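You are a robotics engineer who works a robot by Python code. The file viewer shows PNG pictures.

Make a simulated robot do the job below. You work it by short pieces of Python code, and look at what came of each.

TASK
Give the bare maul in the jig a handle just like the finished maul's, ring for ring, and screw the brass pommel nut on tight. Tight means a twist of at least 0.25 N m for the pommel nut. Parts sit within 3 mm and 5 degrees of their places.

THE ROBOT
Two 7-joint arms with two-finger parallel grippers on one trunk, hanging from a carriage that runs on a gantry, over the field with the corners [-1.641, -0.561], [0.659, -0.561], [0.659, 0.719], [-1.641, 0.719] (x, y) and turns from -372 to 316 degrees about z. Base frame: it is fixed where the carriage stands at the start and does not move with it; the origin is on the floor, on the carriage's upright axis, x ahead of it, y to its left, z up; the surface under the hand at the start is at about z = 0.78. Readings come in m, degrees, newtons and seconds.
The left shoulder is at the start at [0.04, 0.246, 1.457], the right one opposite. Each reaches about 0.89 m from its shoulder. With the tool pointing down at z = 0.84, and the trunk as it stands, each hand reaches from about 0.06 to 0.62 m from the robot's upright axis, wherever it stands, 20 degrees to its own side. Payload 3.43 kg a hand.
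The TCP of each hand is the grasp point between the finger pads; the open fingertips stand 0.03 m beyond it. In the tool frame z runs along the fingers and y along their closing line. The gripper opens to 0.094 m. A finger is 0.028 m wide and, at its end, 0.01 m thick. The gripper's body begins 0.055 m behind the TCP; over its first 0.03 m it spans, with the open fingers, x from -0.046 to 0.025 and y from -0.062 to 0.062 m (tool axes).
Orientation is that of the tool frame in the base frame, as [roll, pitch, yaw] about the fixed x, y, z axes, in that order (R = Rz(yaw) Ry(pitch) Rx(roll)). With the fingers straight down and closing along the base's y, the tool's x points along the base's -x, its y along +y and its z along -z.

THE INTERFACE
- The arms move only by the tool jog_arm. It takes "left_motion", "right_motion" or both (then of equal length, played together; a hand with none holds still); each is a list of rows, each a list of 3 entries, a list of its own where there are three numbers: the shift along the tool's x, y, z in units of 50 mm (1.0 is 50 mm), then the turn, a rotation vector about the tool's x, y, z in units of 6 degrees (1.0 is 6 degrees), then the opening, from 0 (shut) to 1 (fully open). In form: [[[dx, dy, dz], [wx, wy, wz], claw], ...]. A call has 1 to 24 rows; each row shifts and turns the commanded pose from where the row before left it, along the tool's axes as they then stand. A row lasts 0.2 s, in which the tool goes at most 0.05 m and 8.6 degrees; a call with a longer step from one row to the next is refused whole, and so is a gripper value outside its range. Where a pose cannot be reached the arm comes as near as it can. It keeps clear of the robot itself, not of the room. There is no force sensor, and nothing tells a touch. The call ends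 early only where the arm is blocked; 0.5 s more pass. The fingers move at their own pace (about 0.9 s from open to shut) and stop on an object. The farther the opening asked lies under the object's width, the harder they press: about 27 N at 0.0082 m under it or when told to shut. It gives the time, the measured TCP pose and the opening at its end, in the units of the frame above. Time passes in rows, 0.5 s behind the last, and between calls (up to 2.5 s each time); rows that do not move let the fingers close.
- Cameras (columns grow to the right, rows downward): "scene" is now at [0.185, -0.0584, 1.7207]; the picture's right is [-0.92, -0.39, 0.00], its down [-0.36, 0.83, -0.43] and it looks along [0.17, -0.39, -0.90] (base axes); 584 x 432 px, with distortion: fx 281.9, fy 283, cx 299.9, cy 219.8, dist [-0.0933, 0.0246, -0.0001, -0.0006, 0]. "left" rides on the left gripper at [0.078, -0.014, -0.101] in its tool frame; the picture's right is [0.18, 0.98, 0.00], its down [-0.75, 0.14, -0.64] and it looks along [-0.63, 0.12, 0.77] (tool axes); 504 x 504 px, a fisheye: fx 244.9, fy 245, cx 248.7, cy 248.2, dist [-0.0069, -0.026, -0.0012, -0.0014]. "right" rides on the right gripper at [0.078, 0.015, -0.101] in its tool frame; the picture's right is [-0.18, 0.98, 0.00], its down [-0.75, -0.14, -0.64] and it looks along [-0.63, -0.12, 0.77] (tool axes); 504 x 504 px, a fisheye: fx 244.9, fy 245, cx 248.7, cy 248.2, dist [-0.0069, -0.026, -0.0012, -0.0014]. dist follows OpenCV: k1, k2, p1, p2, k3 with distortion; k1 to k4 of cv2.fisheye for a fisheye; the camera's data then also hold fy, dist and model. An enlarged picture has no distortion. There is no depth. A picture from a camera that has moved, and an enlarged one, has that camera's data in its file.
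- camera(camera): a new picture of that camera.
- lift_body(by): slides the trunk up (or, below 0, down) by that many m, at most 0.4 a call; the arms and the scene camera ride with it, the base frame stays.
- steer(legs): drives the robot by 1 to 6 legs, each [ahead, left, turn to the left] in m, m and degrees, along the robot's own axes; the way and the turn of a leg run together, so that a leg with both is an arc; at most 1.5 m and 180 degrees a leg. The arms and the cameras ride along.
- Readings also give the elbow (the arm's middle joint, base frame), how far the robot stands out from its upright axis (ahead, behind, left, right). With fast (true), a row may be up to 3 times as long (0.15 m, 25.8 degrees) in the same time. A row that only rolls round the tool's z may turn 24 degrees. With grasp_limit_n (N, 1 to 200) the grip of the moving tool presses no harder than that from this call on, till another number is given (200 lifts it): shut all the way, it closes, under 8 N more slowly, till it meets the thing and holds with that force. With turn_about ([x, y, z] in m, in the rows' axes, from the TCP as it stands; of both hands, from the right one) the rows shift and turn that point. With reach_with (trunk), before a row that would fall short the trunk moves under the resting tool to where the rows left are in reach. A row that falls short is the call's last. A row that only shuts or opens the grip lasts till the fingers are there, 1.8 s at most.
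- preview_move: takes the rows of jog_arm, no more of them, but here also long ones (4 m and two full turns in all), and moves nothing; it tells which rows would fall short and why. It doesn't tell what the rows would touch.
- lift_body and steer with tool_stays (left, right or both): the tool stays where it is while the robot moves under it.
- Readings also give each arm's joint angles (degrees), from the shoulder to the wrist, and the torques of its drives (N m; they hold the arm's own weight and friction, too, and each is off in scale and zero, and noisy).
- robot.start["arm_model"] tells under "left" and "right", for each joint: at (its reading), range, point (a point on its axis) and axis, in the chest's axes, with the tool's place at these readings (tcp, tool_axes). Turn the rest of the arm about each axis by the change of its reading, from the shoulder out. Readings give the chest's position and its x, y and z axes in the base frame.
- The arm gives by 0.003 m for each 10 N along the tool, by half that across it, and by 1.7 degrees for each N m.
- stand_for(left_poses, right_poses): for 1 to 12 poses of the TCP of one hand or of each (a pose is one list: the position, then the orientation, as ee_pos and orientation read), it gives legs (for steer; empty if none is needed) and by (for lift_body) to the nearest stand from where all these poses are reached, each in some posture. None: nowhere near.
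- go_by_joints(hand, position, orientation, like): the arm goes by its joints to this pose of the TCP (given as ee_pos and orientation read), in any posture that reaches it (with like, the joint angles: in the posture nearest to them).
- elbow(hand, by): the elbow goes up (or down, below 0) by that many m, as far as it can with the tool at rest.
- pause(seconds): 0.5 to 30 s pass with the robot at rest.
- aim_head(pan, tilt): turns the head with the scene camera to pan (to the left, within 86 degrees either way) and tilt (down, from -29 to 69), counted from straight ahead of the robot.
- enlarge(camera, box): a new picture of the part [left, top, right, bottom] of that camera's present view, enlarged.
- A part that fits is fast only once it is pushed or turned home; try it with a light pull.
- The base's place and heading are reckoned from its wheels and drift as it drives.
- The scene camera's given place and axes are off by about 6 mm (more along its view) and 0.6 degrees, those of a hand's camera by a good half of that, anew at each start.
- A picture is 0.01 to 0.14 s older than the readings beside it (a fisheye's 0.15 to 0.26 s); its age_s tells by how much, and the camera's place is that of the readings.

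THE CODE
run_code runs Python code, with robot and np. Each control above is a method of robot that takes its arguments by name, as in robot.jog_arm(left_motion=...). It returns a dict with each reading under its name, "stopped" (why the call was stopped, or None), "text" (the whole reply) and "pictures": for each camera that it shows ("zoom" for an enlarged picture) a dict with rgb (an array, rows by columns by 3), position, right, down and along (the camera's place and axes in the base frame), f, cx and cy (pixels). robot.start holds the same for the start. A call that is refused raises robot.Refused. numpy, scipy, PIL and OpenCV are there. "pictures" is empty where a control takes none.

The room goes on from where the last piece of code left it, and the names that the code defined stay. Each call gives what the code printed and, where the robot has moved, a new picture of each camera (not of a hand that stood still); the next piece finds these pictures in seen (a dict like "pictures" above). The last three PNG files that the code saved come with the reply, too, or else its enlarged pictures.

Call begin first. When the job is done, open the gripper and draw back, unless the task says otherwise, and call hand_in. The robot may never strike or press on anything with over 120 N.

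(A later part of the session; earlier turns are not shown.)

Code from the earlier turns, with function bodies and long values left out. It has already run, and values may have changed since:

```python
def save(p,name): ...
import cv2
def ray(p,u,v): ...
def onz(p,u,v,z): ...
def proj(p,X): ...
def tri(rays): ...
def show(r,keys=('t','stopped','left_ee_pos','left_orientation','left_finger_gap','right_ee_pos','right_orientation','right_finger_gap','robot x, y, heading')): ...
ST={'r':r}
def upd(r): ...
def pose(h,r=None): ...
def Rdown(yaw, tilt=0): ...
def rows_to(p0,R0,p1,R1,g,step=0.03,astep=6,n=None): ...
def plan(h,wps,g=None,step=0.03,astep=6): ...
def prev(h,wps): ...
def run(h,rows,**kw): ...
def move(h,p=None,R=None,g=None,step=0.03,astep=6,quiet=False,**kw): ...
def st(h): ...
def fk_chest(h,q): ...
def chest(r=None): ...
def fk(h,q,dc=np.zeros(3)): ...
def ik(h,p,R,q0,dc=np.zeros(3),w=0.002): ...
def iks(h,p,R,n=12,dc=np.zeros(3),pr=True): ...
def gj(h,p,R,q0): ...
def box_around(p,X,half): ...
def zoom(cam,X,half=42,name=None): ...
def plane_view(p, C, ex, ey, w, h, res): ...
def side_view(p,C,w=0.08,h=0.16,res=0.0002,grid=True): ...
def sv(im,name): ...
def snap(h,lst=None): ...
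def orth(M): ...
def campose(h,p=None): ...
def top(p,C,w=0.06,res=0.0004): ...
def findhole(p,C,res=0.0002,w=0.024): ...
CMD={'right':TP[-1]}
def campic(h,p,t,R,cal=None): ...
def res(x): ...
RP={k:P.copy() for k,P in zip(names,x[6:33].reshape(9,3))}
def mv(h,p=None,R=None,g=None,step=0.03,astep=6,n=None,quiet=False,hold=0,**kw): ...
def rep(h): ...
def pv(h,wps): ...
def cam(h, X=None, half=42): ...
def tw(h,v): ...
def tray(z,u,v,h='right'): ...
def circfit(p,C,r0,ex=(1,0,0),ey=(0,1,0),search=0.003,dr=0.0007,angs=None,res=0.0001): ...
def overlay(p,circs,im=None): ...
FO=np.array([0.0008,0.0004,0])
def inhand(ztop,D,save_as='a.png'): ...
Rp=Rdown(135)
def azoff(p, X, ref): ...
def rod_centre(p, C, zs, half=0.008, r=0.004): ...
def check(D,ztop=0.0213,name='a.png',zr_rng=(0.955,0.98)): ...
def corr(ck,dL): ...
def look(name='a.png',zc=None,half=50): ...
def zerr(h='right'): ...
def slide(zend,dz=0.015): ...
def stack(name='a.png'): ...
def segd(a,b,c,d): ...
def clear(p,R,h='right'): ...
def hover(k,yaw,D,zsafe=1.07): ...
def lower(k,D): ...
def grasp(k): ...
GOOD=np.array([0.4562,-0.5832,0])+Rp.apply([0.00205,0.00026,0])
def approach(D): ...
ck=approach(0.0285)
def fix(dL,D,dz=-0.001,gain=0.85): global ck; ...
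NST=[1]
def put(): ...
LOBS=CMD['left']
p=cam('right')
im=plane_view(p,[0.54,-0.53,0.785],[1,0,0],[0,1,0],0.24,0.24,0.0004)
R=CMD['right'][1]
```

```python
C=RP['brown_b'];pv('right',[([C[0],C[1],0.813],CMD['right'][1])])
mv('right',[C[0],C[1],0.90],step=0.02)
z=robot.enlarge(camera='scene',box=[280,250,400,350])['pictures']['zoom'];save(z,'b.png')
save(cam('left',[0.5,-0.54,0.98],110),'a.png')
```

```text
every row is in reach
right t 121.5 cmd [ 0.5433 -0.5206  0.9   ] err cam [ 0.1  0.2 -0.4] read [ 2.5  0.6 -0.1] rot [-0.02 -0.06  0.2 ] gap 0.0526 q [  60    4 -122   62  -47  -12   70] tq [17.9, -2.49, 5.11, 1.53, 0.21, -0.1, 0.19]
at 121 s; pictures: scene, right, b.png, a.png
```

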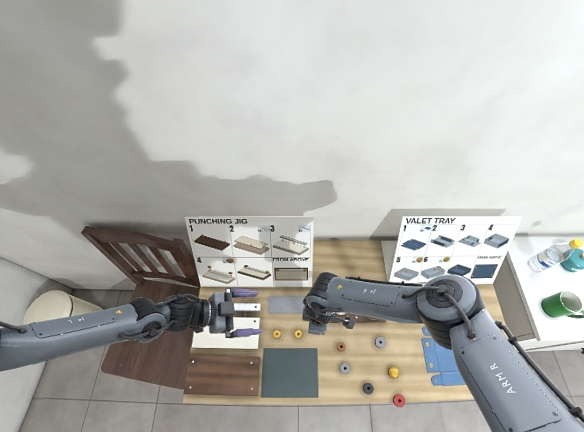

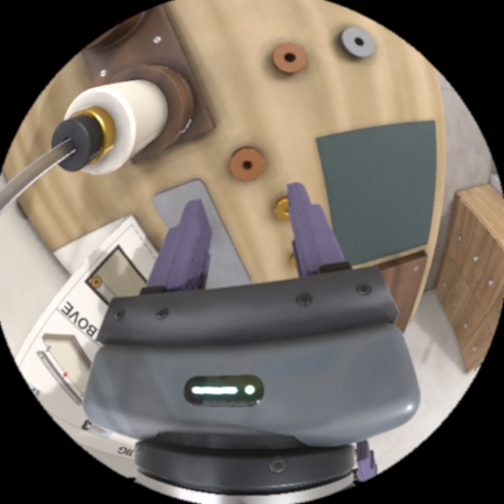

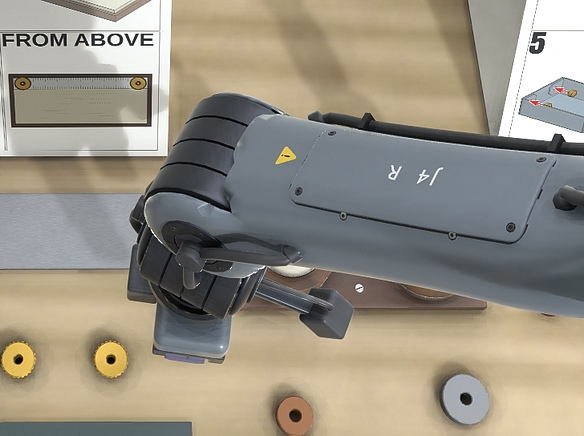

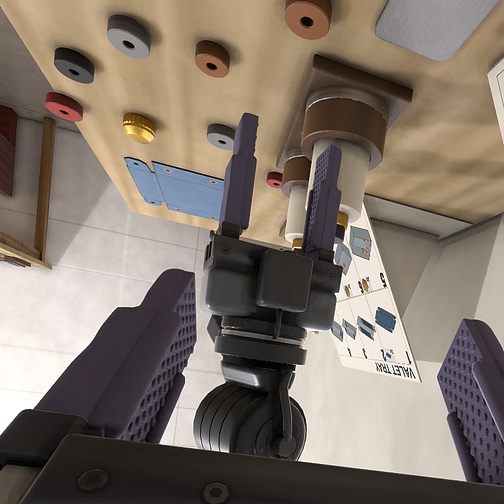

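```python
clear([C[0],C[1],0.813],CMD['right'][1])
lower('brown_b',0.0325)
```

```text
q [ 39.  -5. -96.  25. -42. -19.  31.] 0.0 {'fin': [np.float64(0.201), np.float64(0.201), np.float64(0.216), np.float64(0.15)], 'bare': [np.float64(0.11), np.float64(0.101), np.float64(0.106), np.float64(0.085)]}
right t 122.9 cmd [ 0.5441 -0.5211  0.835 ] err cam [ 0.5  0.5 -1.1] read [ 2.7  1.2 -0.5] rot [-0.03 -0.01  0.09] gap 0.0526 q [  50   -3 -123   40  -42   -7   60] tq [17.3, -4.1, 3.63, 1.24, 0.07, -0.11, 0.13]
brown_b hole (array([ 0.5421, -0.521 ,  0.791 ]), np.float64(0.004395200911230105)) outer (array([ 0.5424, -0.5207,  0.791 ]), np.float64(0.015939049858729466)) D 31.9
at 123 s; pictures: scene, right, a.png
```

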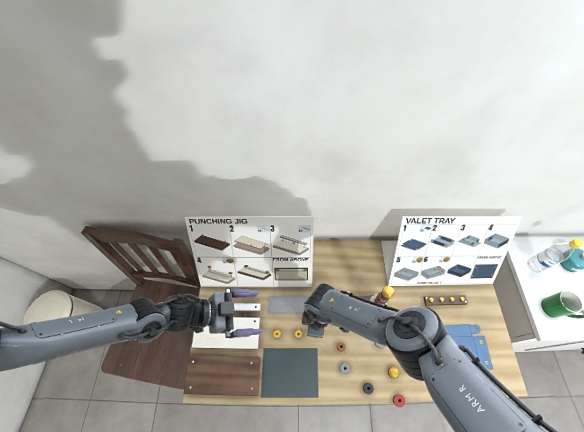

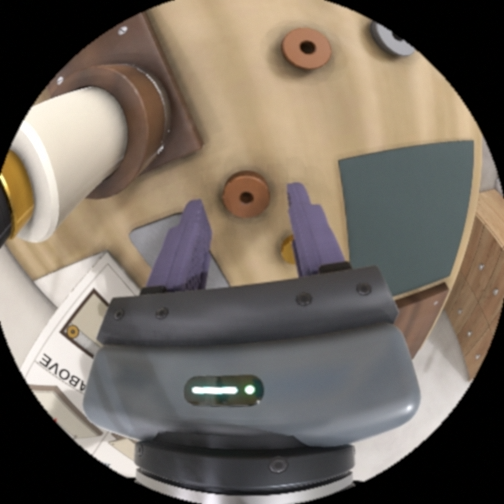

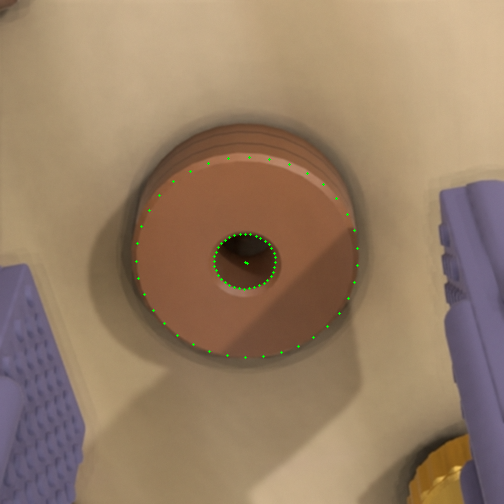

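```python
grasp('brown_b')
mv('right',[0.456,-0.582,1.06],Rp,quiet=True)
mv('left',*LOBS,hold=2)
GOOD=GOOD+[-0.0004,0.0008,0]
ck=approach(0.0325)
```

```text
right t 124.7 cmd [ 0.5428 -0.5215  0.813 ] err cam [0.  0.  0.2] read [ 2.2 -0.   1. ] rot [-0.13  0.02  0.2 ] gap 0.0526 q [  45   -8 -124   27  -40   -2   56] tq [16.02, -4.97, 2.1, 0.14, 0.14, -0.16, 0.16]
right t 125.9 cmd [ 0.5428 -0.5215  0.813 ] err cam [-0.4 -0.2  0.2] read [ 1.7 -0.2  0.9] rot [-0.09  0.03  0.15] gap 0.0311 q [  45   -8 -124   27  -40   -2   56] tq [16.37, -5.35, 2.44, -0.09, 0.09, -0.07, 0.09]
right t 129.1 cmd [ 0.5428 -0.5215  1.06  ] err cam [-1.2  1.   0.4] read [0.4 2.  2. ] rot [-0.09  0.02  0.13] gap 0.0311 q [  72   16 -107   92  -68  -18   82] tq [19.12, -1.94, 7.34, 2.48, 0.1, -0.04, 0.04]
left t 132.6 cmd [ 0.6   -0.555  0.99 ] err cam [1.8 0.4 3. ] read [2.4 0.4 2.7] rot [ 0.04 -0.   -0.14] gap 0.094 q [  54   30 -114   78    2   13   52] tq [22.8, 2.62, 7.21, 3.85, 1.83, 0.23, 0.11]
in hand [ 1.0191  0.4417 21.3   ] 0.004383599306695393
right t 134.2 cmd [ 0.4549 -0.5818  1.041 ] err cam [ 1.1 -0.7 -1.3] read [0.6 0.2 0.2] rot [-0.04 -0.07 -0.05] gap 0.0311 q [  69   26 -102   83  -66  -16  100] tq [19.83, 0.44, 7.16, 2.72, 0.04, -0.06, 0.1]
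right: ring 0.83 rod [-0.3  8.2] dir [-0.8288 -0.5596  0.    ] hole in tool [ 0.9644  0.4522 21.3   ]
left: rod [0.1 7.6] dir [-0.2301  0.9732  0.    ]
dR mm 1.1292298300709744
at 134 s; pictures: scene, right, left, a.png
```

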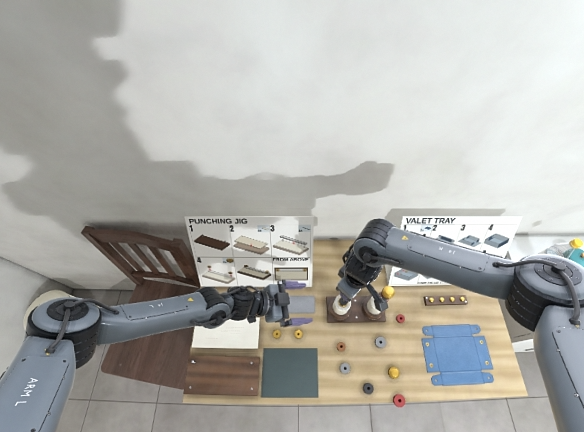

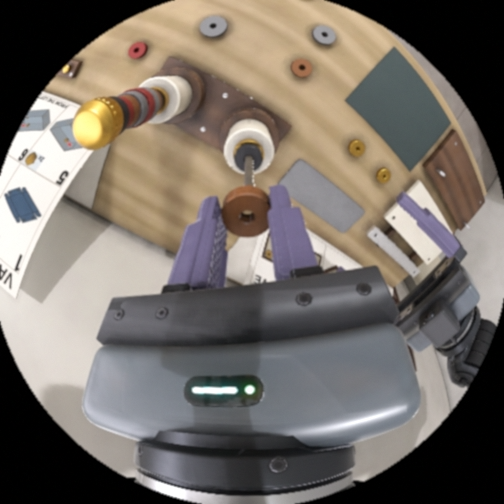

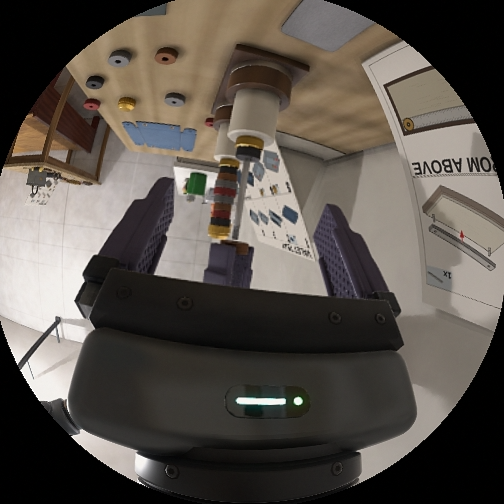

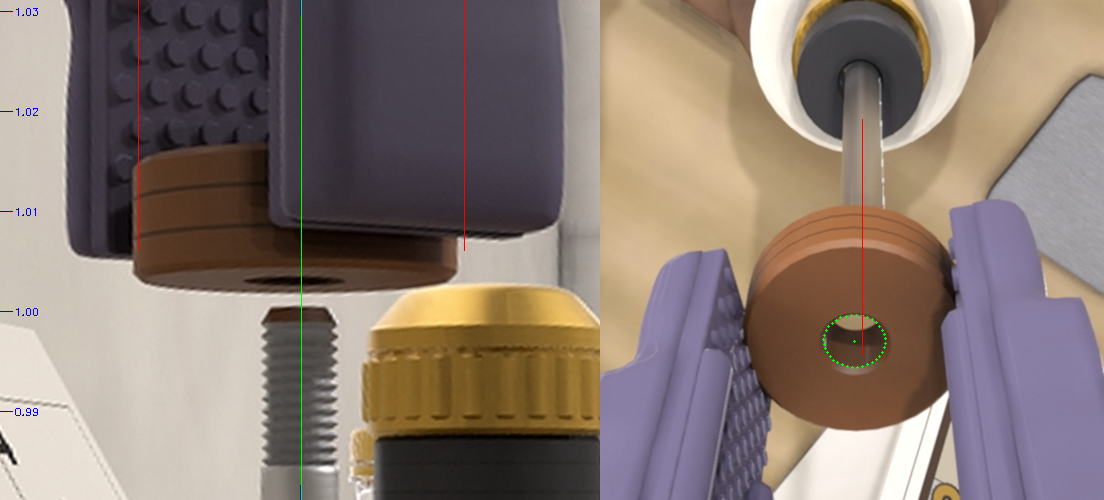

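```python
fix(-0.00045,0.0325,gain=0.7)
if abs(ck['dR'])<0.001:
    put()
```

```text
shift [0.634  0.4736 0.    ]
right t 134.9 cmd [ 0.4556 -0.5813  1.04  ] err cam [0.  1.1 0.1] read [1.  1.4 1. ] rot [ 0.    0.   -0.08] gap 0.0311 q [  69   26 -102   83  -66  -16  101] tq [19.49, -0.13, 7.25, 1.69, 0.07, 0.06, 0.03]
right: ring 0.04 rod [0.05 7.7 ] dir [-0.8341 -0.5516  0.    ] hole in tool [ 0.9558  0.4528 21.3   ]
left: rod [0.1 7.6] dir [-0.2301  0.9732  0.    ]
dR mm -0.013230187564229305
right t 136.5 cmd [ 0.4556 -0.5813  1.029 ] err cam [-0.8 -0.6 -0.9] read [-0.5  0.5  1.2] rot [ 0.12 -0.02 -0.08] gap 0.0311 q [  68   25 -104   81  -64  -16  100] tq [19.41, -0.41, 7.1, 2.02, 0.14, -0.07, 0.07]
right t 138.4 cmd [ 0.4556 -0.5813  1.004 ] err cam [-1.2  1.   0.5] read [ 0.6  1.  -0.1] rot [ 0.11 -0.09  0.04] gap 0.0311 q [  66   23 -105   77  -61  -16   97] tq [19.67, -1.06, 6.69, 1.85, 0.13, 0.07, 0.0]
right t 140.1 cmd [ 0.4556 -0.5813  0.979 ] err cam [-1.2  0.1 -1.2] read [1.3 1.6 1.6] rot [ 0.05 -0.08 -0.07] gap 0.0311 q [  64   21 -106   72  -58  -16   94] tq [19.21, -0.74, 6.31, 2.6, 0.24, 0.02, 0.02]
right t 141.8 cmd [ 0.4556 -0.5813  0.955 ] err cam [-0.3 -1.2 -0. ] read [1.6 0.3 1. ] rot [ 0.11 -0.03  0.04] gap 0.0311 q [  61   19 -106   67  -56  -15   92] tq [19.69, -0.49, 6.52, 2.26, 0.29, -0.06, 0.12]
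at 145 s; pictures: scene, right, b.png, a.png
```

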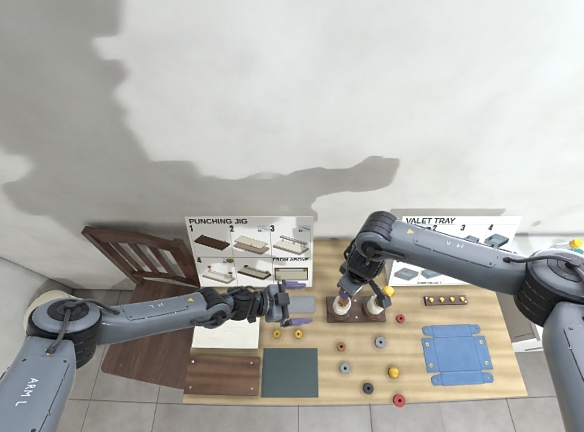

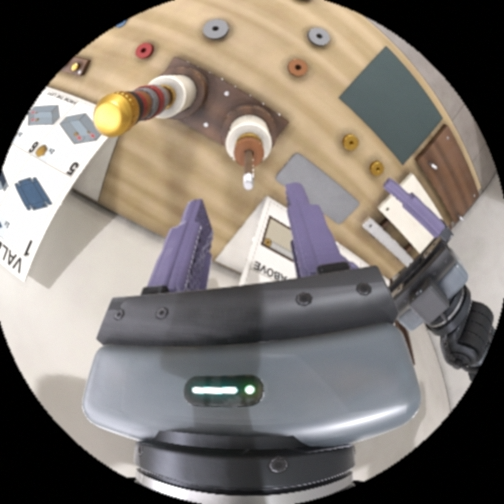

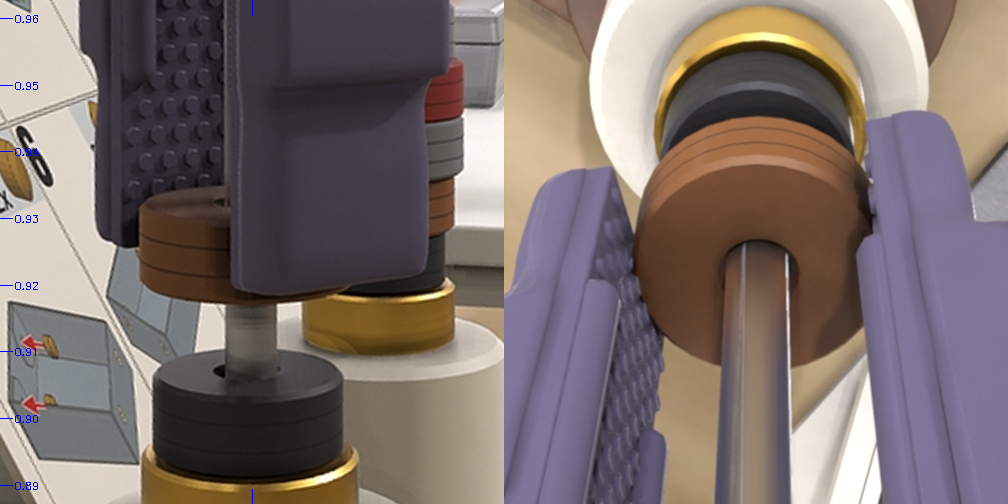

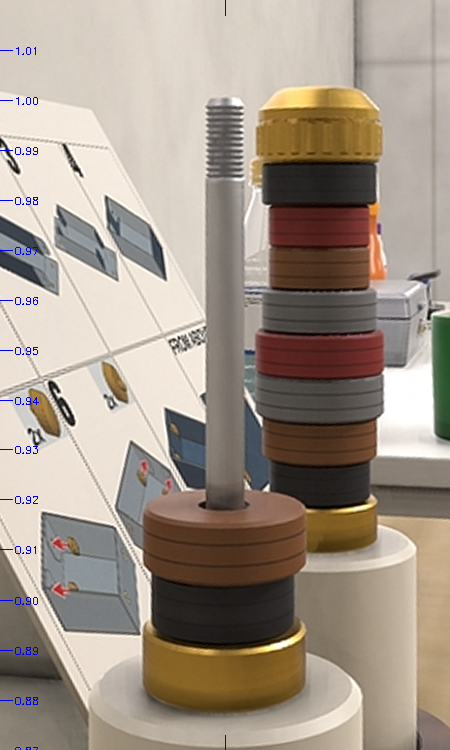

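```python
hover('grey_l',110,0.0365)
lower('grey_l',0.0365)
```

```text
q [ 33.  33. -89.  60. -37. -22.  85.] 0.0 {'fin': [np.float64(0.132), np.float64(0.116), np.float64(0.117), np.float64(0.117)], 'bare': [np.float64(0.21), np.float64(0.179), np.float64(0.179), np.float64(0.179)]}
right t 149.6 cmd [ 0.3199 -0.467   0.835 ] err cam [-2.4 -0.9 -1.9] read [ 1.7  0.9 -0.3] rot [-0.05  0.   -0.07] gap 0.0561 q [  45   34 -108   68  -35  -18  100] tq [13.59, 3.29, 4.13, 2.1, 0.16, -0.09, 0.03]
grey_l hole (array([ 0.3199, -0.4659,  0.791 ]), np.float64(0.0043946722001207425)) outer (array([ 0.3198, -0.4657,  0.791 ]), np.float64(0.018251394752399137)) D 36.5
at 150 s; pictures: scene, right, a.png
```

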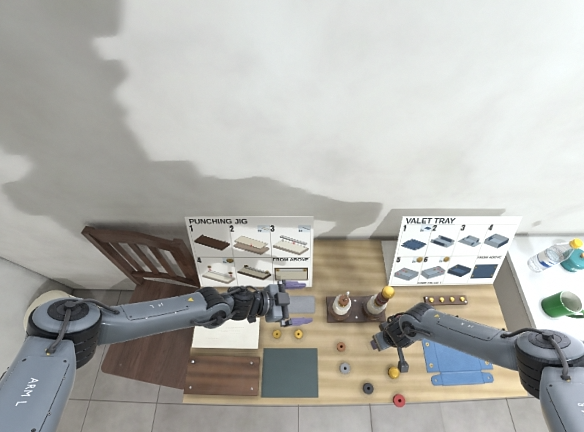

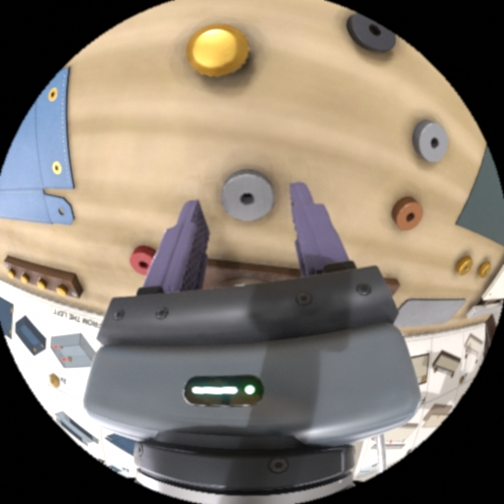

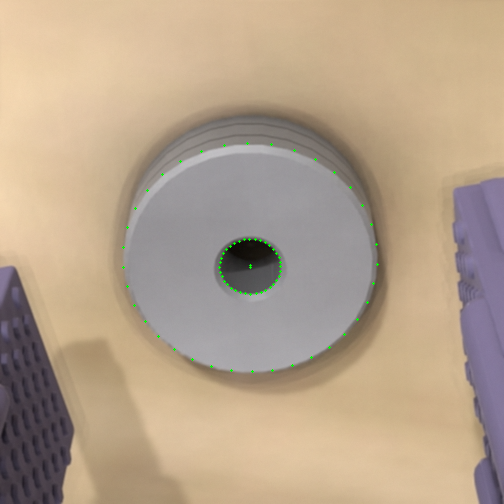

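```python
GOOD=GOOD+[0.0003,0.0004,0]
grasp('grey_l');ck=approach(0.0365)
```

```text
right t 151.4 cmd [ 0.3198 -0.4668  0.813 ] err cam [-0.7 -0.5 -0.1] read [ 1.8  1.  -0.4] rot [-0.01 -0.03 -0.05] gap 0.0561 q [  43   31 -110   61  -32  -16   99] tq [13.64, 3.06, 3.51, 2.45, 0.06, -0.08, 0.12]
right t 152.9 cmd [ 0.3198 -0.4668  0.813 ] err cam [-0.7 -0.5 -0.1] read [ 1.7  1.  -0.4] rot [-0.01 -0.02 -0.05] gap 0.036 q [  43   31 -110   61  -32  -16   99] tq [13.81, 3.6, 3.34, 2.12, -0.01, -0.02, 0.08]
right t 156.2 cmd [ 0.3198 -0.4668  1.06  ] err cam [ 0.9  0.1 -0. ] read [3.1 0.4 1.2] rot [ 0.01 -0.01 -0.1 ] gap 0.036 q [  66   55 -102  112  -64  -25  122] tq [14.58, 2.85, 6.8, 3.27, -0.13, 0.11, 0.08]
in hand [ 1.9267  0.3901 21.3   ] 0.004388958093410993
right t 158.9 cmd [ 0.4559 -0.582   1.041 ] err cam [-1.   0.  -0.1] read [-0.6 -0.1  0. ] rot [-0.06  0.02 -0.32] gap 0.036 q [  69   25 -102   83  -66  -16  101] tq [20.21, 0.39, 7.24, 2.47, 0.01, 0.06, 0.05]
right: ring 0.38 rod [0.05 8.3 ] dir [-0.8335 -0.5525  0.    ] hole in tool [ 1.8402  0.3829 21.3   ]
left: rod [0.2 7.6] dir [-0.2301  0.9732  0.    ]
dR mm 0.3263102960598253
at 159 s; pictures: scene, right, a.png
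```

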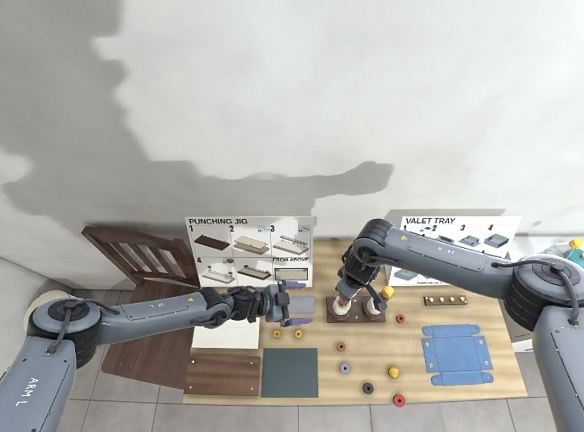

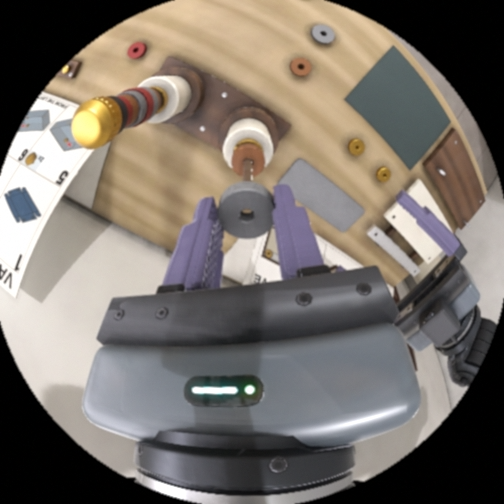

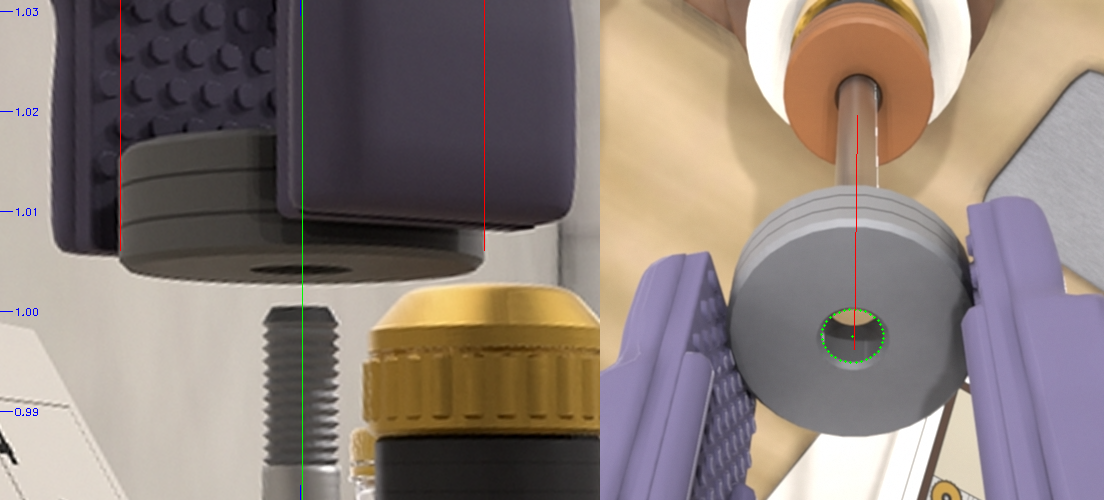

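```python
put()
C=RP['red_l'];pv('right',[([C[0],C[1],1.07],Rdown(90)),([C[0],C[1],0.813],Rdown(90))])
```

```text
right t 160.6 cmd [ 0.4559 -0.582   1.029 ] err cam [ 0.7 -0.5  1.4] read [ 1.1 -0.7  0.9] rot [-0.05  0.06 -0.3 ] gap 0.036 q [  68   25 -102   81  -65  -16   99] tq [19.77, 0.59, 6.98, 2.35, 0.16, -0.12, 0.1]
right t 162.3 cmd [ 0.4559 -0.582   1.004 ] err cam [ 1.3 -0.7  0.1] read [ 1.5  0.9 -0.2] rot [ 0.03  0.09 -0.28] gap 0.036 q [  66   23 -105   77  -62  -16   98] tq [19.8, -0.46, 6.71, 2.27, 0.32, -0.11, 0.05]
right t 164.1 cmd [ 0.4559 -0.582   0.979 ] err cam [ 0.  -1.3  0.5] read [ 2.3 -0.2  0.4] rot [-0.04  0.04 -0.3 ] gap 0.036 q [  64   21 -106   73  -59  -16   95] tq [19.76, -0.58, 6.26, 1.9, 0.1, -0.06, 0.09]
right t 165.8 cmd [ 0.4559 -0.582   0.955 ] err cam [ 1.5 -1.4  1.4] read [2.  0.5 1.8] rot [ 0.03  0.06 -0.26] gap 0.036 q [  62   19 -106   68  -56  -15   92] tq [19.8, -1.13, 6.27, 2.11, 0.35, -0.03, 0.01]
every row is in reach
at 169 s; pictures: scene, right, b.png, a.png
```

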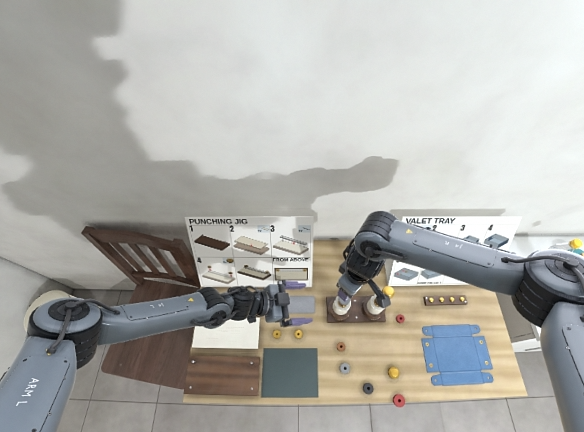

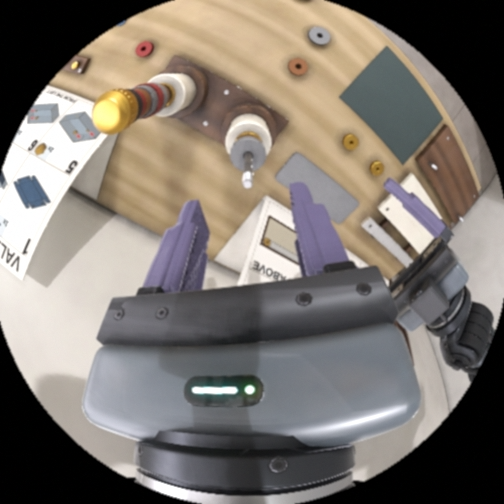

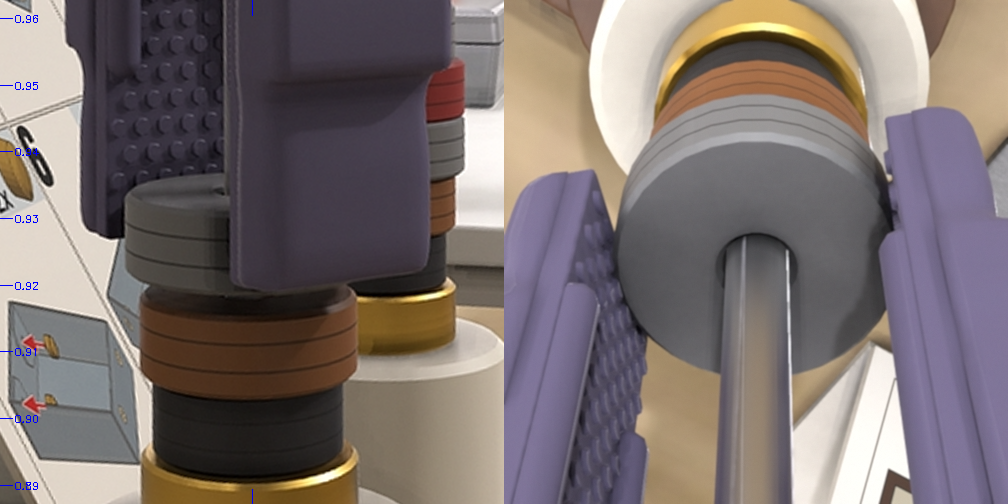

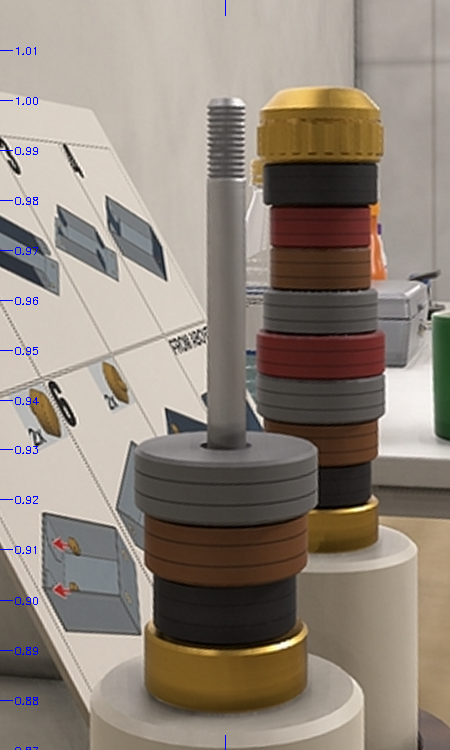

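```python
hover('red_l',90,0.0365)
lower('red_l',0.0365)
```

```text
q [ 21.  49. -99.  83. -17. -31. 104.] 0.0 {'fin': [np.float64(0.305), np.float64(0.3), np.float64(0.3), np.float64(0.3)], 'bare': [np.float64(0.363), np.float64(0.343), np.float64(0.343), np.float64(0.343)]}
right t 174.8 cmd [ 0.2804 -0.2879  0.835 ] err cam [ 0.9 -1.2  1.7] read [ 2.7 -1.2  2.3] rot [ 0.1   0.25 -0.08] gap 0.0558 q [  34   50 -115   89  -17  -32  115] tq [6.69, 7.72, 1.93, 3.79, 0.15, 0.05, 0.02]
red_l hole (array([ 0.2787, -0.284 ,  0.791 ]), np.float64(0.004310365774022141)) outer (array([ 0.2787, -0.2841,  0.791 ]), np.float64(0.01789736654443505)) D 35.8
at 175 s; pictures: scene, right, a.png
```

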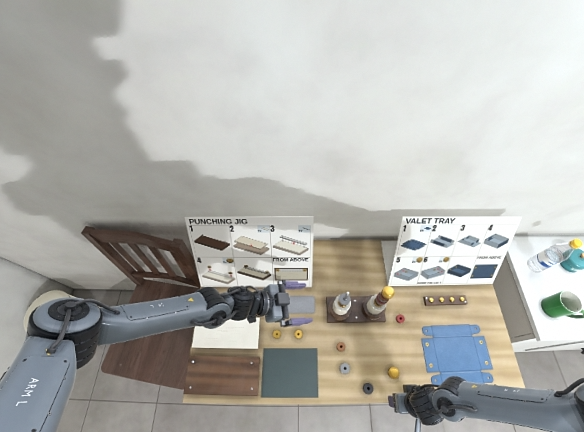

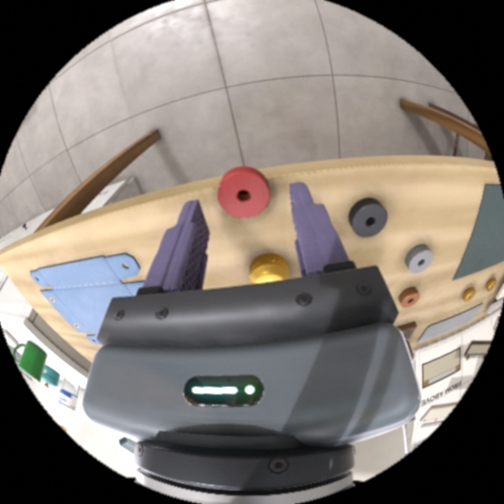

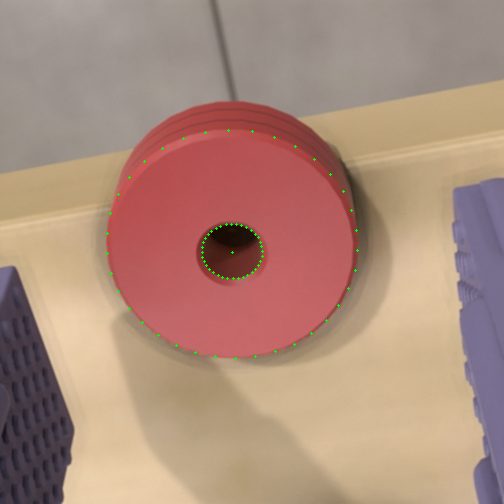

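```python
z=cam('right',RP['red_l'],50);C=np.r_[RP['red_l'][:2],0.7887];c1=circfit(z,C,0.0044,dr=0.0002);print(c1);RP['red_l']=c1[0]
def grasp(k,zg=0.813):
    R=CMD['right'][1];P=np.r_[RP[k][:2],zg]-R.apply(FO)
    mv('right',P+[0,0,0.008],step=0.008,quiet=True);mv('right',P,step=0.004,hold=1)
    mv('right',g=0.0,hold=1)
    mv('right',P+[0,0,0.02],step=0.01,quiet=True)
    mv('right',np.r_[P[:2],1.06],step=0.03)
grasp('red_l',0.8112);ck=approach(0.0365)
```

```text
(array([ 0.2784, -0.2852,  0.7887]), np.float64(0.004381535151497213))
right t 176.9 cmd [ 0.278  -0.286   0.8112] err cam [ 0.4 -1.3 -1. ] read [ 2.3 -1.4  0.9] rot [ 0.07  0.32 -0.25] gap 0.0558 q [  33   46 -117   83  -14  -29  115] tq [6.57, 6.63, 1.53, 3.44, -0.03, 0.0, 0.08]
right t 177.8 cmd [ 0.278  -0.286   0.8112] err cam [ 0.9 -0.6 -0.8] read [ 2.7 -0.9 -0.1] rot [ 0.03 -0.18 -0.2 ] gap 0.0374 q [  33   47 -117   83  -14  -28  115] tq [6.66, 7.77, 1.12, 4.17, 0.02, -0.15, 0.06]
right t 181.3 cmd [ 0.278 -0.286  1.06 ] err cam [0.2 0.9 1.1] read [3.6 1.  1.9] rot [ 0.04 -0.19 -0.17] gap 0.0374 q [  51   78 -109  134  -46  -42  129] tq [5.09, 7.0, 3.15, 5.64, -0.06, -0.01, 0.13]
in hand [ 0.5744  0.2519 21.3   ] 0.004428868604473073
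right t 185.5 cmd [ 0.4551 -0.581   1.041 ] err cam [ 0.5 -1.3  0. ] read [ 1.9 -0.7  1.8] rot [-0.1   0.2   0.12] gap 0.0374 q [  69   25 -103   83  -66  -16  101] tq [19.69, -0.17, 7.5, 2.69, -0.06, 0.04, 0.06]
right: ring 0.39 rod [1.  8.4] dir [-0.8326 -0.5538  0.    ] hole in tool [ 0.5288  0.2395 21.3   ]
left: rod [0.4 7.6] dir [-0.2301  0.9732  0.    ]
dR mm -0.6139017429848297
at 186 s; pictures: scene, right, a.png
```

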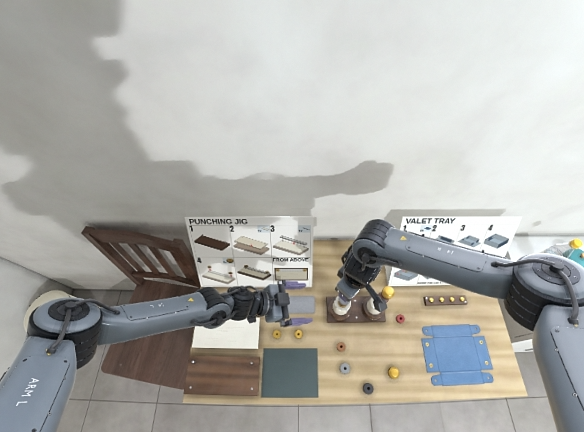

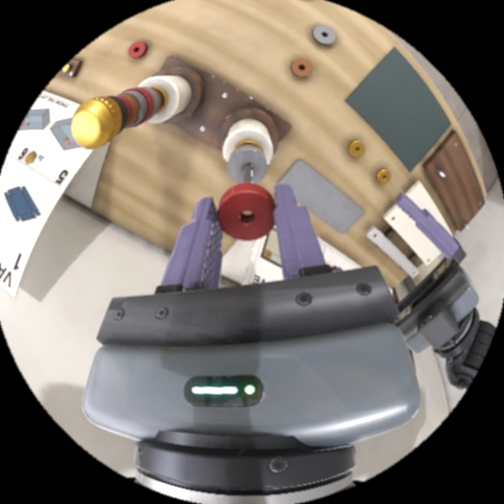

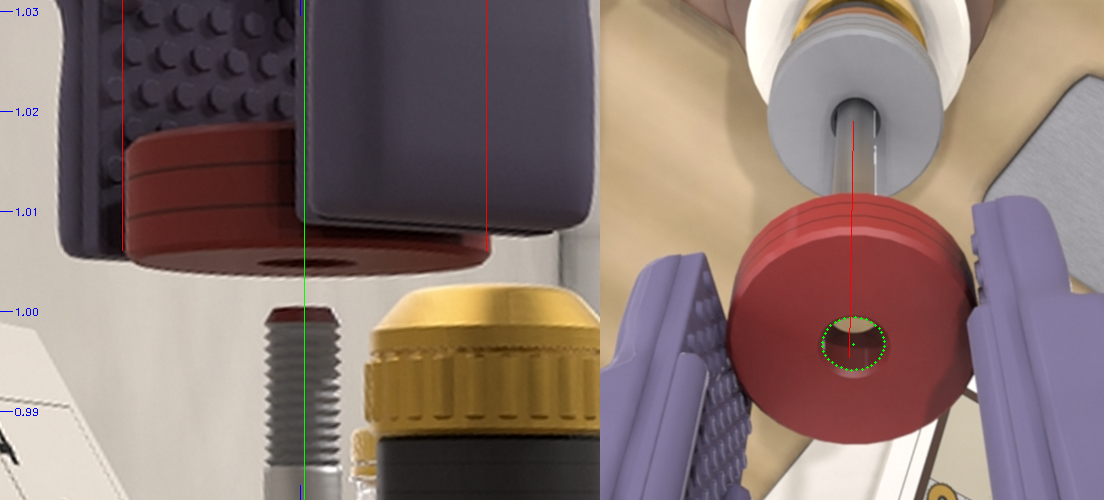

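```python
mv('right',CMD['right'][0]+corr(ck,0.0005)*0.7-[0,0,0.001],hold=1)
put()
if NST[0]==5:
    import shutil;shutil.copy('a.png','c.png')
    hover('grey_m',135,0.0325);lower('grey_m',0.0325)
```

```text
right t 186.0 cmd [ 0.4548 -0.5814  1.04  ] err cam [ 0.9 -0.9 -0.1] read [3.2 1.1 0. ] rot [-0.08  0.02  0.18] gap 0.0374 q [  69   25 -103   83  -66  -16  101] tq [19.74, -0.23, 7.05, 2.43, 0.14, -0.1, 0.04]
right t 188.3 cmd [ 0.4548 -0.5814  1.029 ] err cam [ 1.8 -1.6  0. ] read [ 2.3 -0.9  1.5] rot [-0.06  0.07  0.17] gap 0.0374 q [  68   25 -103   81  -65  -16   99] tq [19.81, -0.07, 7.17, 2.3, 0.18, -0.15, 0.12]
right t 190.1 cmd [ 0.4548 -0.5814  1.004 ] err cam [ 1.2 -2.   0.5] read [2.8 1.2 0.6] rot [-0.11  0.09  0.22] gap 0.0374 q [  66   23 -104   77  -62  -16   97] tq [19.37, -0.22, 6.5, 2.69, 0.31, 0.0, 0.06]
right t 191.7 cmd [ 0.4548 -0.5814  0.979 ] err cam [-0.4  0.6 -0.9] read [ 3.6 -0.2  0.8] rot [0.01 0.21 0.09] gap 0.0374 q [  63   21 -105   72  -59  -16   94] tq [19.66, -0.53, 6.65, 1.44, 0.28, -0.09, 0.0]
right t 192.9 cmd [ 0.4548 -0.5814  0.9665] err cam [ 1.3 -1.1 -0.1] read [1.7 0.6 0.8] rot [-0.03  0.13  0.2 ] gap 0.0374 q [  62   20 -105   70  -58  -16   93] tq [20.75, -0.83, 6.73, 1.56, 0.09, -0.09, 0.09]
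q [ 30.  26. -96.  71. -35. -37.  73.] 0.0 {'fin': [np.float64(0.195), np.float64(0.195), np.float64(0.226), np.float64(0.226)], 'bare': [np.float64(0.191), np.float64(0.189), np.float64(0.196), np.float64(0.196)]}
right t 201.0 cmd [ 0.4492 -0.3872  0.835 ] err cam [ 1.6 -0.9 -0.8] read [ 3.7 -0.4 -0.1] rot [0.03 0.15 0.22] gap 0.0521 q [  44   23 -116   77  -36  -31   93] tq [12.33, 0.21, 3.58, 4.44, 0.16, -0.07, 0.17]
grey_m hole (array([ 0.4467, -0.3865,  0.791 ]), np.float64(0.004372111443232524)) outer (array([ 0.4466, -0.3863,  0.791 ]), np.float64(0.016156770707981893)) D 32.3
at 201 s; pictures: scene, right, b.png, c.png, a.png
```

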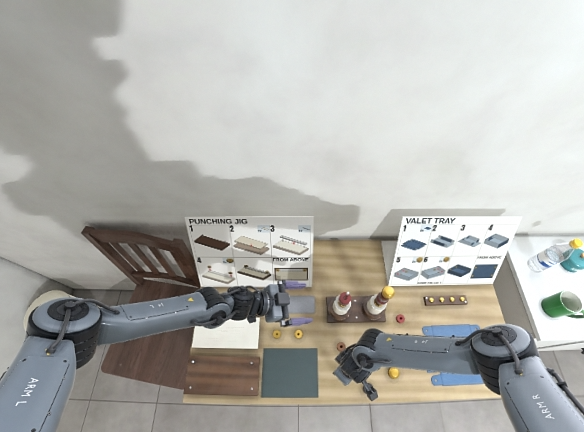

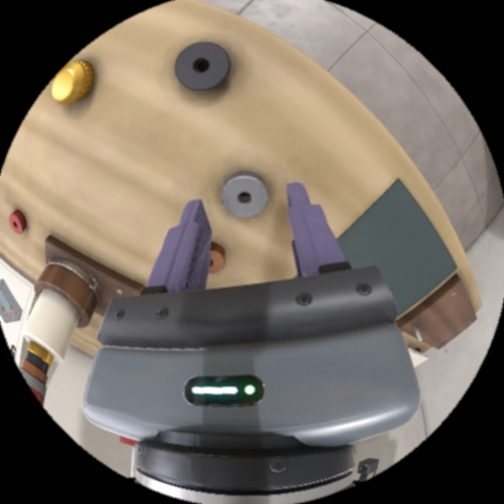

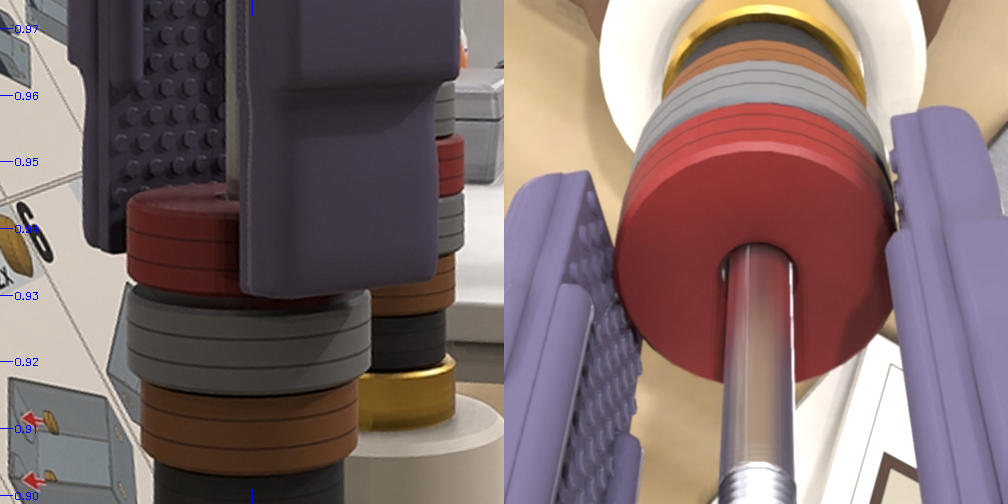

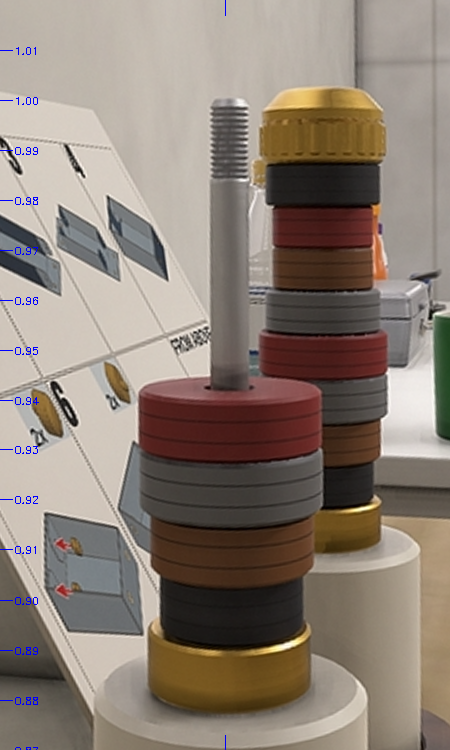

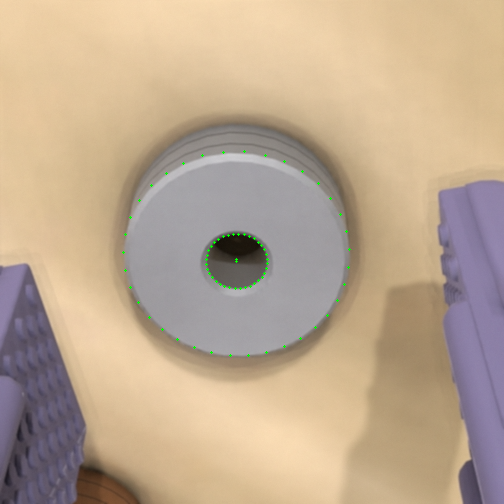

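```python
grasp('grey_m');ck=approach(0.0325)
```

```text
right t 203.0 cmd [ 0.447  -0.3874  0.813 ] err cam [ 0.9 -0.8 -0.9] read [2.4 0.3 0.2] rot [0.08 0.12 0.22] gap 0.0521 q [  43   21 -118   71  -33  -28   91] tq [12.73, 0.13, 3.62, 3.98, 0.02, -0.14, 0.08]
right t 204.1 cmd [ 0.447  -0.3874  0.813 ] err cam [ 0.8 -1.2 -1. ] read [ 2.3 -0.1  0.1] rot [0.08 0.13 0.22] gap 0.0312 q [  43   21 -118   71  -33  -28   91] tq [12.51, 0.16, 3.49, 3.72, 0.01, -0.09, 0.09]
right t 207.2 cmd [ 0.447  -0.3874  1.06  ] err cam [ 3.   0.2 -0.5] read [4.7 1.  0.8] rot [0.11 0.11 0.26] gap 0.0312 q [  63   36 -107  120  -72  -35  126] tq [13.48, 1.39, 5.8, 4.69, -0.03, 0.08, 0.08]
in hand [ 3.1715  0.4332 21.3   ] 0.004387933025649762
right t 210.1 cmd [ 0.4568 -0.5829  1.041 ] err cam [ 0.7 -0.8  0.9] read [2.7 0.2 1.3] rot [0.06 0.12 0.3 ] gap 0.0312 q [  69   25 -102   82  -66  -16  100] tq [19.42, -0.24, 7.17, 2.25, 0.15, -0.03, -0.02]
right: ring 0.32 rod [0.7 8.4] dir [-0.8349 -0.5504  0.    ] hole in tool [ 3.1167  0.4967 21.3   ]
left: rod [0.2 7.6] dir [-0.2301  0.9732  0.    ]
dR mm -0.3820975567017295
at 210 s; pictures: scene, right, a.png
```

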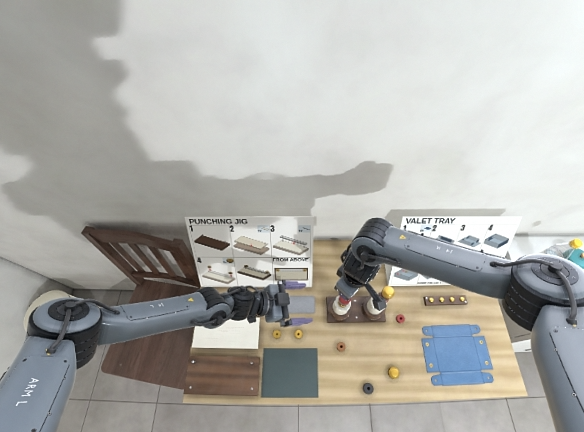

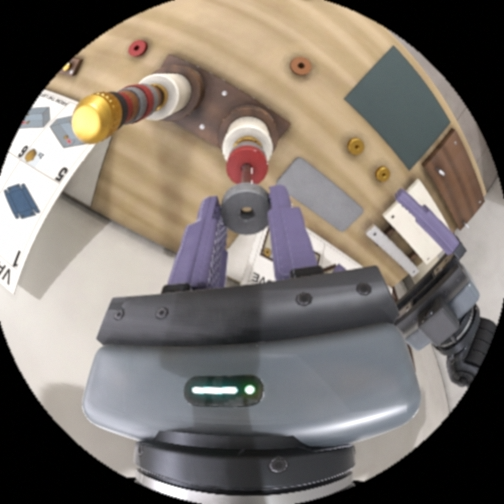

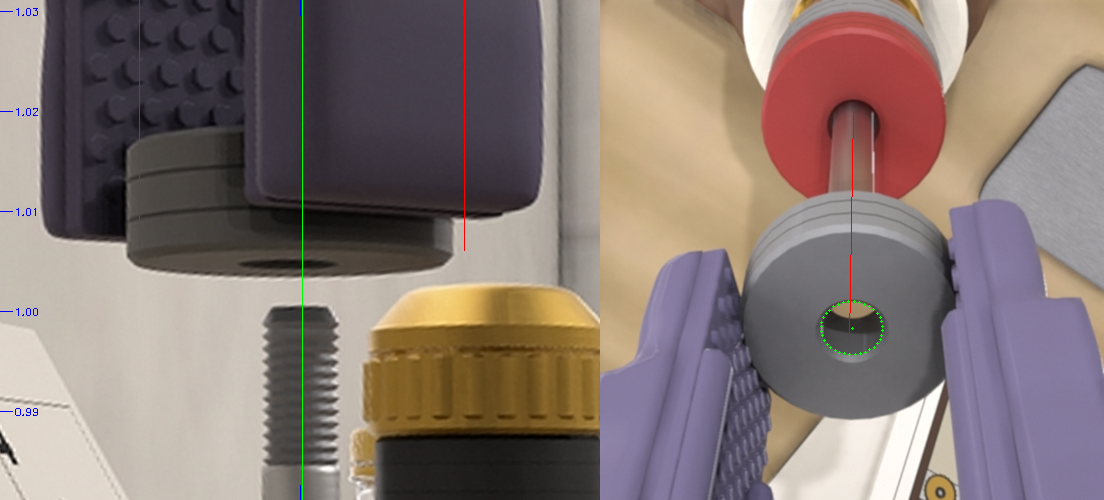

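```python
fix(-0.0011,0.0325,gain=0.75)
```

```text
shift [-0.7804  0.6632  0.    ]
right t 210.8 cmd [ 0.456  -0.5823  1.04  ] err cam [ 0.2 -0.1 -0.5] read [2.3 1.4 1.4] rot [0.06 0.14 0.29] gap 0.0312 q [  69   25 -102   82  -66  -16  100] tq [19.9, -0.08, 7.65, 1.87, -0.05, 0.04, 0.09]
right: ring 0.6 rod [0.65 8.3 ] dir [-0.833  -0.5533  0.    ] hole in tool [ 3.1008  0.5064 21.3   ]
left: rod [0.3 7.6] dir [-0.2301  0.9732  0.    ]
dR mm -0.05488011141276529
at 211 s; pictures: scene, a.png
```

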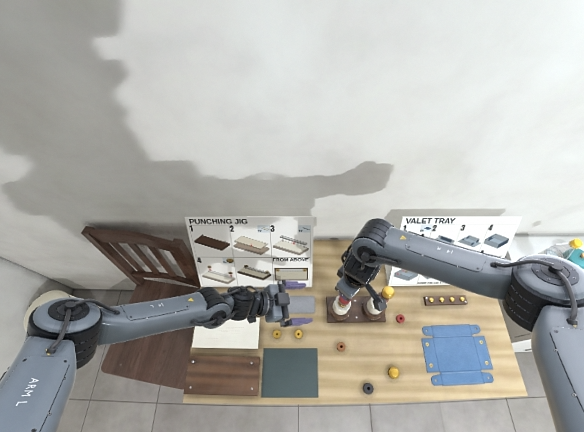

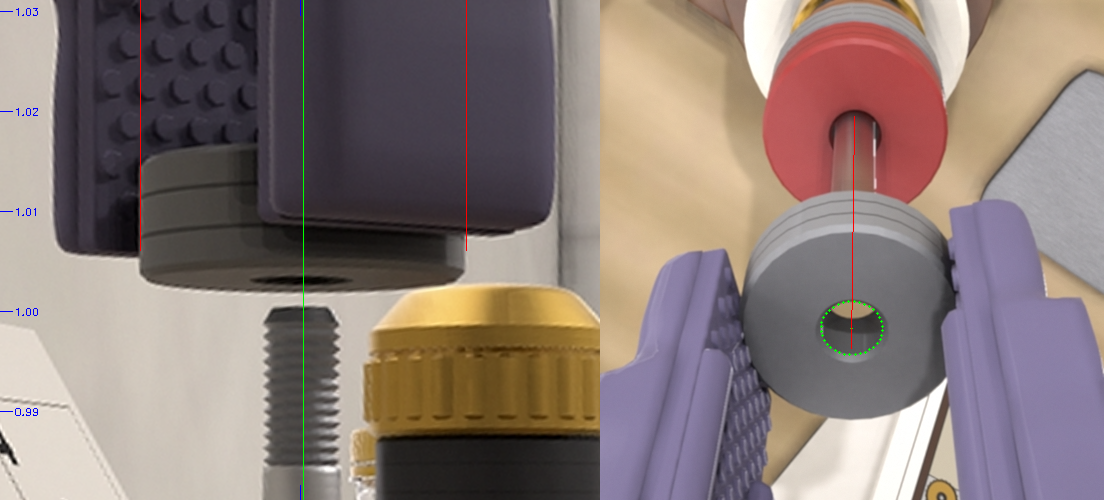

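```python
put()
if NST[0]==6:
    shutil.copy('a.png','c.png')
    hover('brown_a',120,0.0285);lower('brown_a',0.0285)
```

```text
right t 212.4 cmd [ 0.456  -0.5823  1.029 ] err cam [ 2.5 -0.2  0.6] read [ 4.6 -0.   2. ] rot [0.07 0.11 0.22] gap 0.0312 q [  68   24 -102   80  -65  -16   99] tq [19.56, -0.96, 7.18, 2.28, 0.28, 0.01, 0.09]
right t 214.1 cmd [ 0.456  -0.5823  1.004 ] err cam [ 0.9 -0.7 -0.4] read [ 2.4 -0.5  0.1] rot [0.11 0.11 0.27] gap 0.0312 q [  65   23 -103   76  -62  -17   96] tq [20.34, -0.29, 7.23, 3.12, 0.19, -0.11, 0.12]
right t 215.8 cmd [ 0.456  -0.5823  0.979 ] err cam [ 1.2 -0.9  1.9] read [3.3 0.1 3.2] rot [0.12 0.17 0.29] gap 0.0312 q [  63   21 -104   72  -60  -17   94] tq [20.15, -0.52, 6.68, 3.0, 0.31, -0.02, 0.15]
right t 216.3 cmd [ 0.456  -0.5823  0.9785] err cam [ 0.7 -0.9  2.1] read [ 2.8 -0.   3.5] rot [0.13 0.16 0.29] gap 0.0312 q [  63   21 -104   72  -60  -16   94] tq [18.31, -0.56, 6.94, 2.05, 0.37, -0.02, 0.04]
q [ 30.  20. -84.  59. -40. -35.  79.] 0.0 {'fin': [np.float64(0.148), np.float64(0.148), np.float64(0.176), np.float64(0.176)], 'bare': [np.float64(0.137), np.float64(0.125), np.float64(0.128), np.float64(0.128)]}
right t 223.8 cmd [ 0.4572 -0.4552  0.835 ] err cam [1.7 0.7 1.7] read [ 3.4 -0.3  1.7] rot [0.13 0.09 0.07] gap 0.0488 q [  46   19 -112   66  -40  -24  104] tq [14.57, -1.34, 4.18, 2.63, 0.13, -0.05, 0.1]
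brown_a hole (array([ 0.4539, -0.4517,  0.791 ]), np.float64(0.004312382220989485)) outer (array([ 0.4539, -0.4518,  0.791 ]), np.float64(0.013996454657540616)) D 28.0
at 224 s; pictures: scene, right, b.png, c.png, a.png
```

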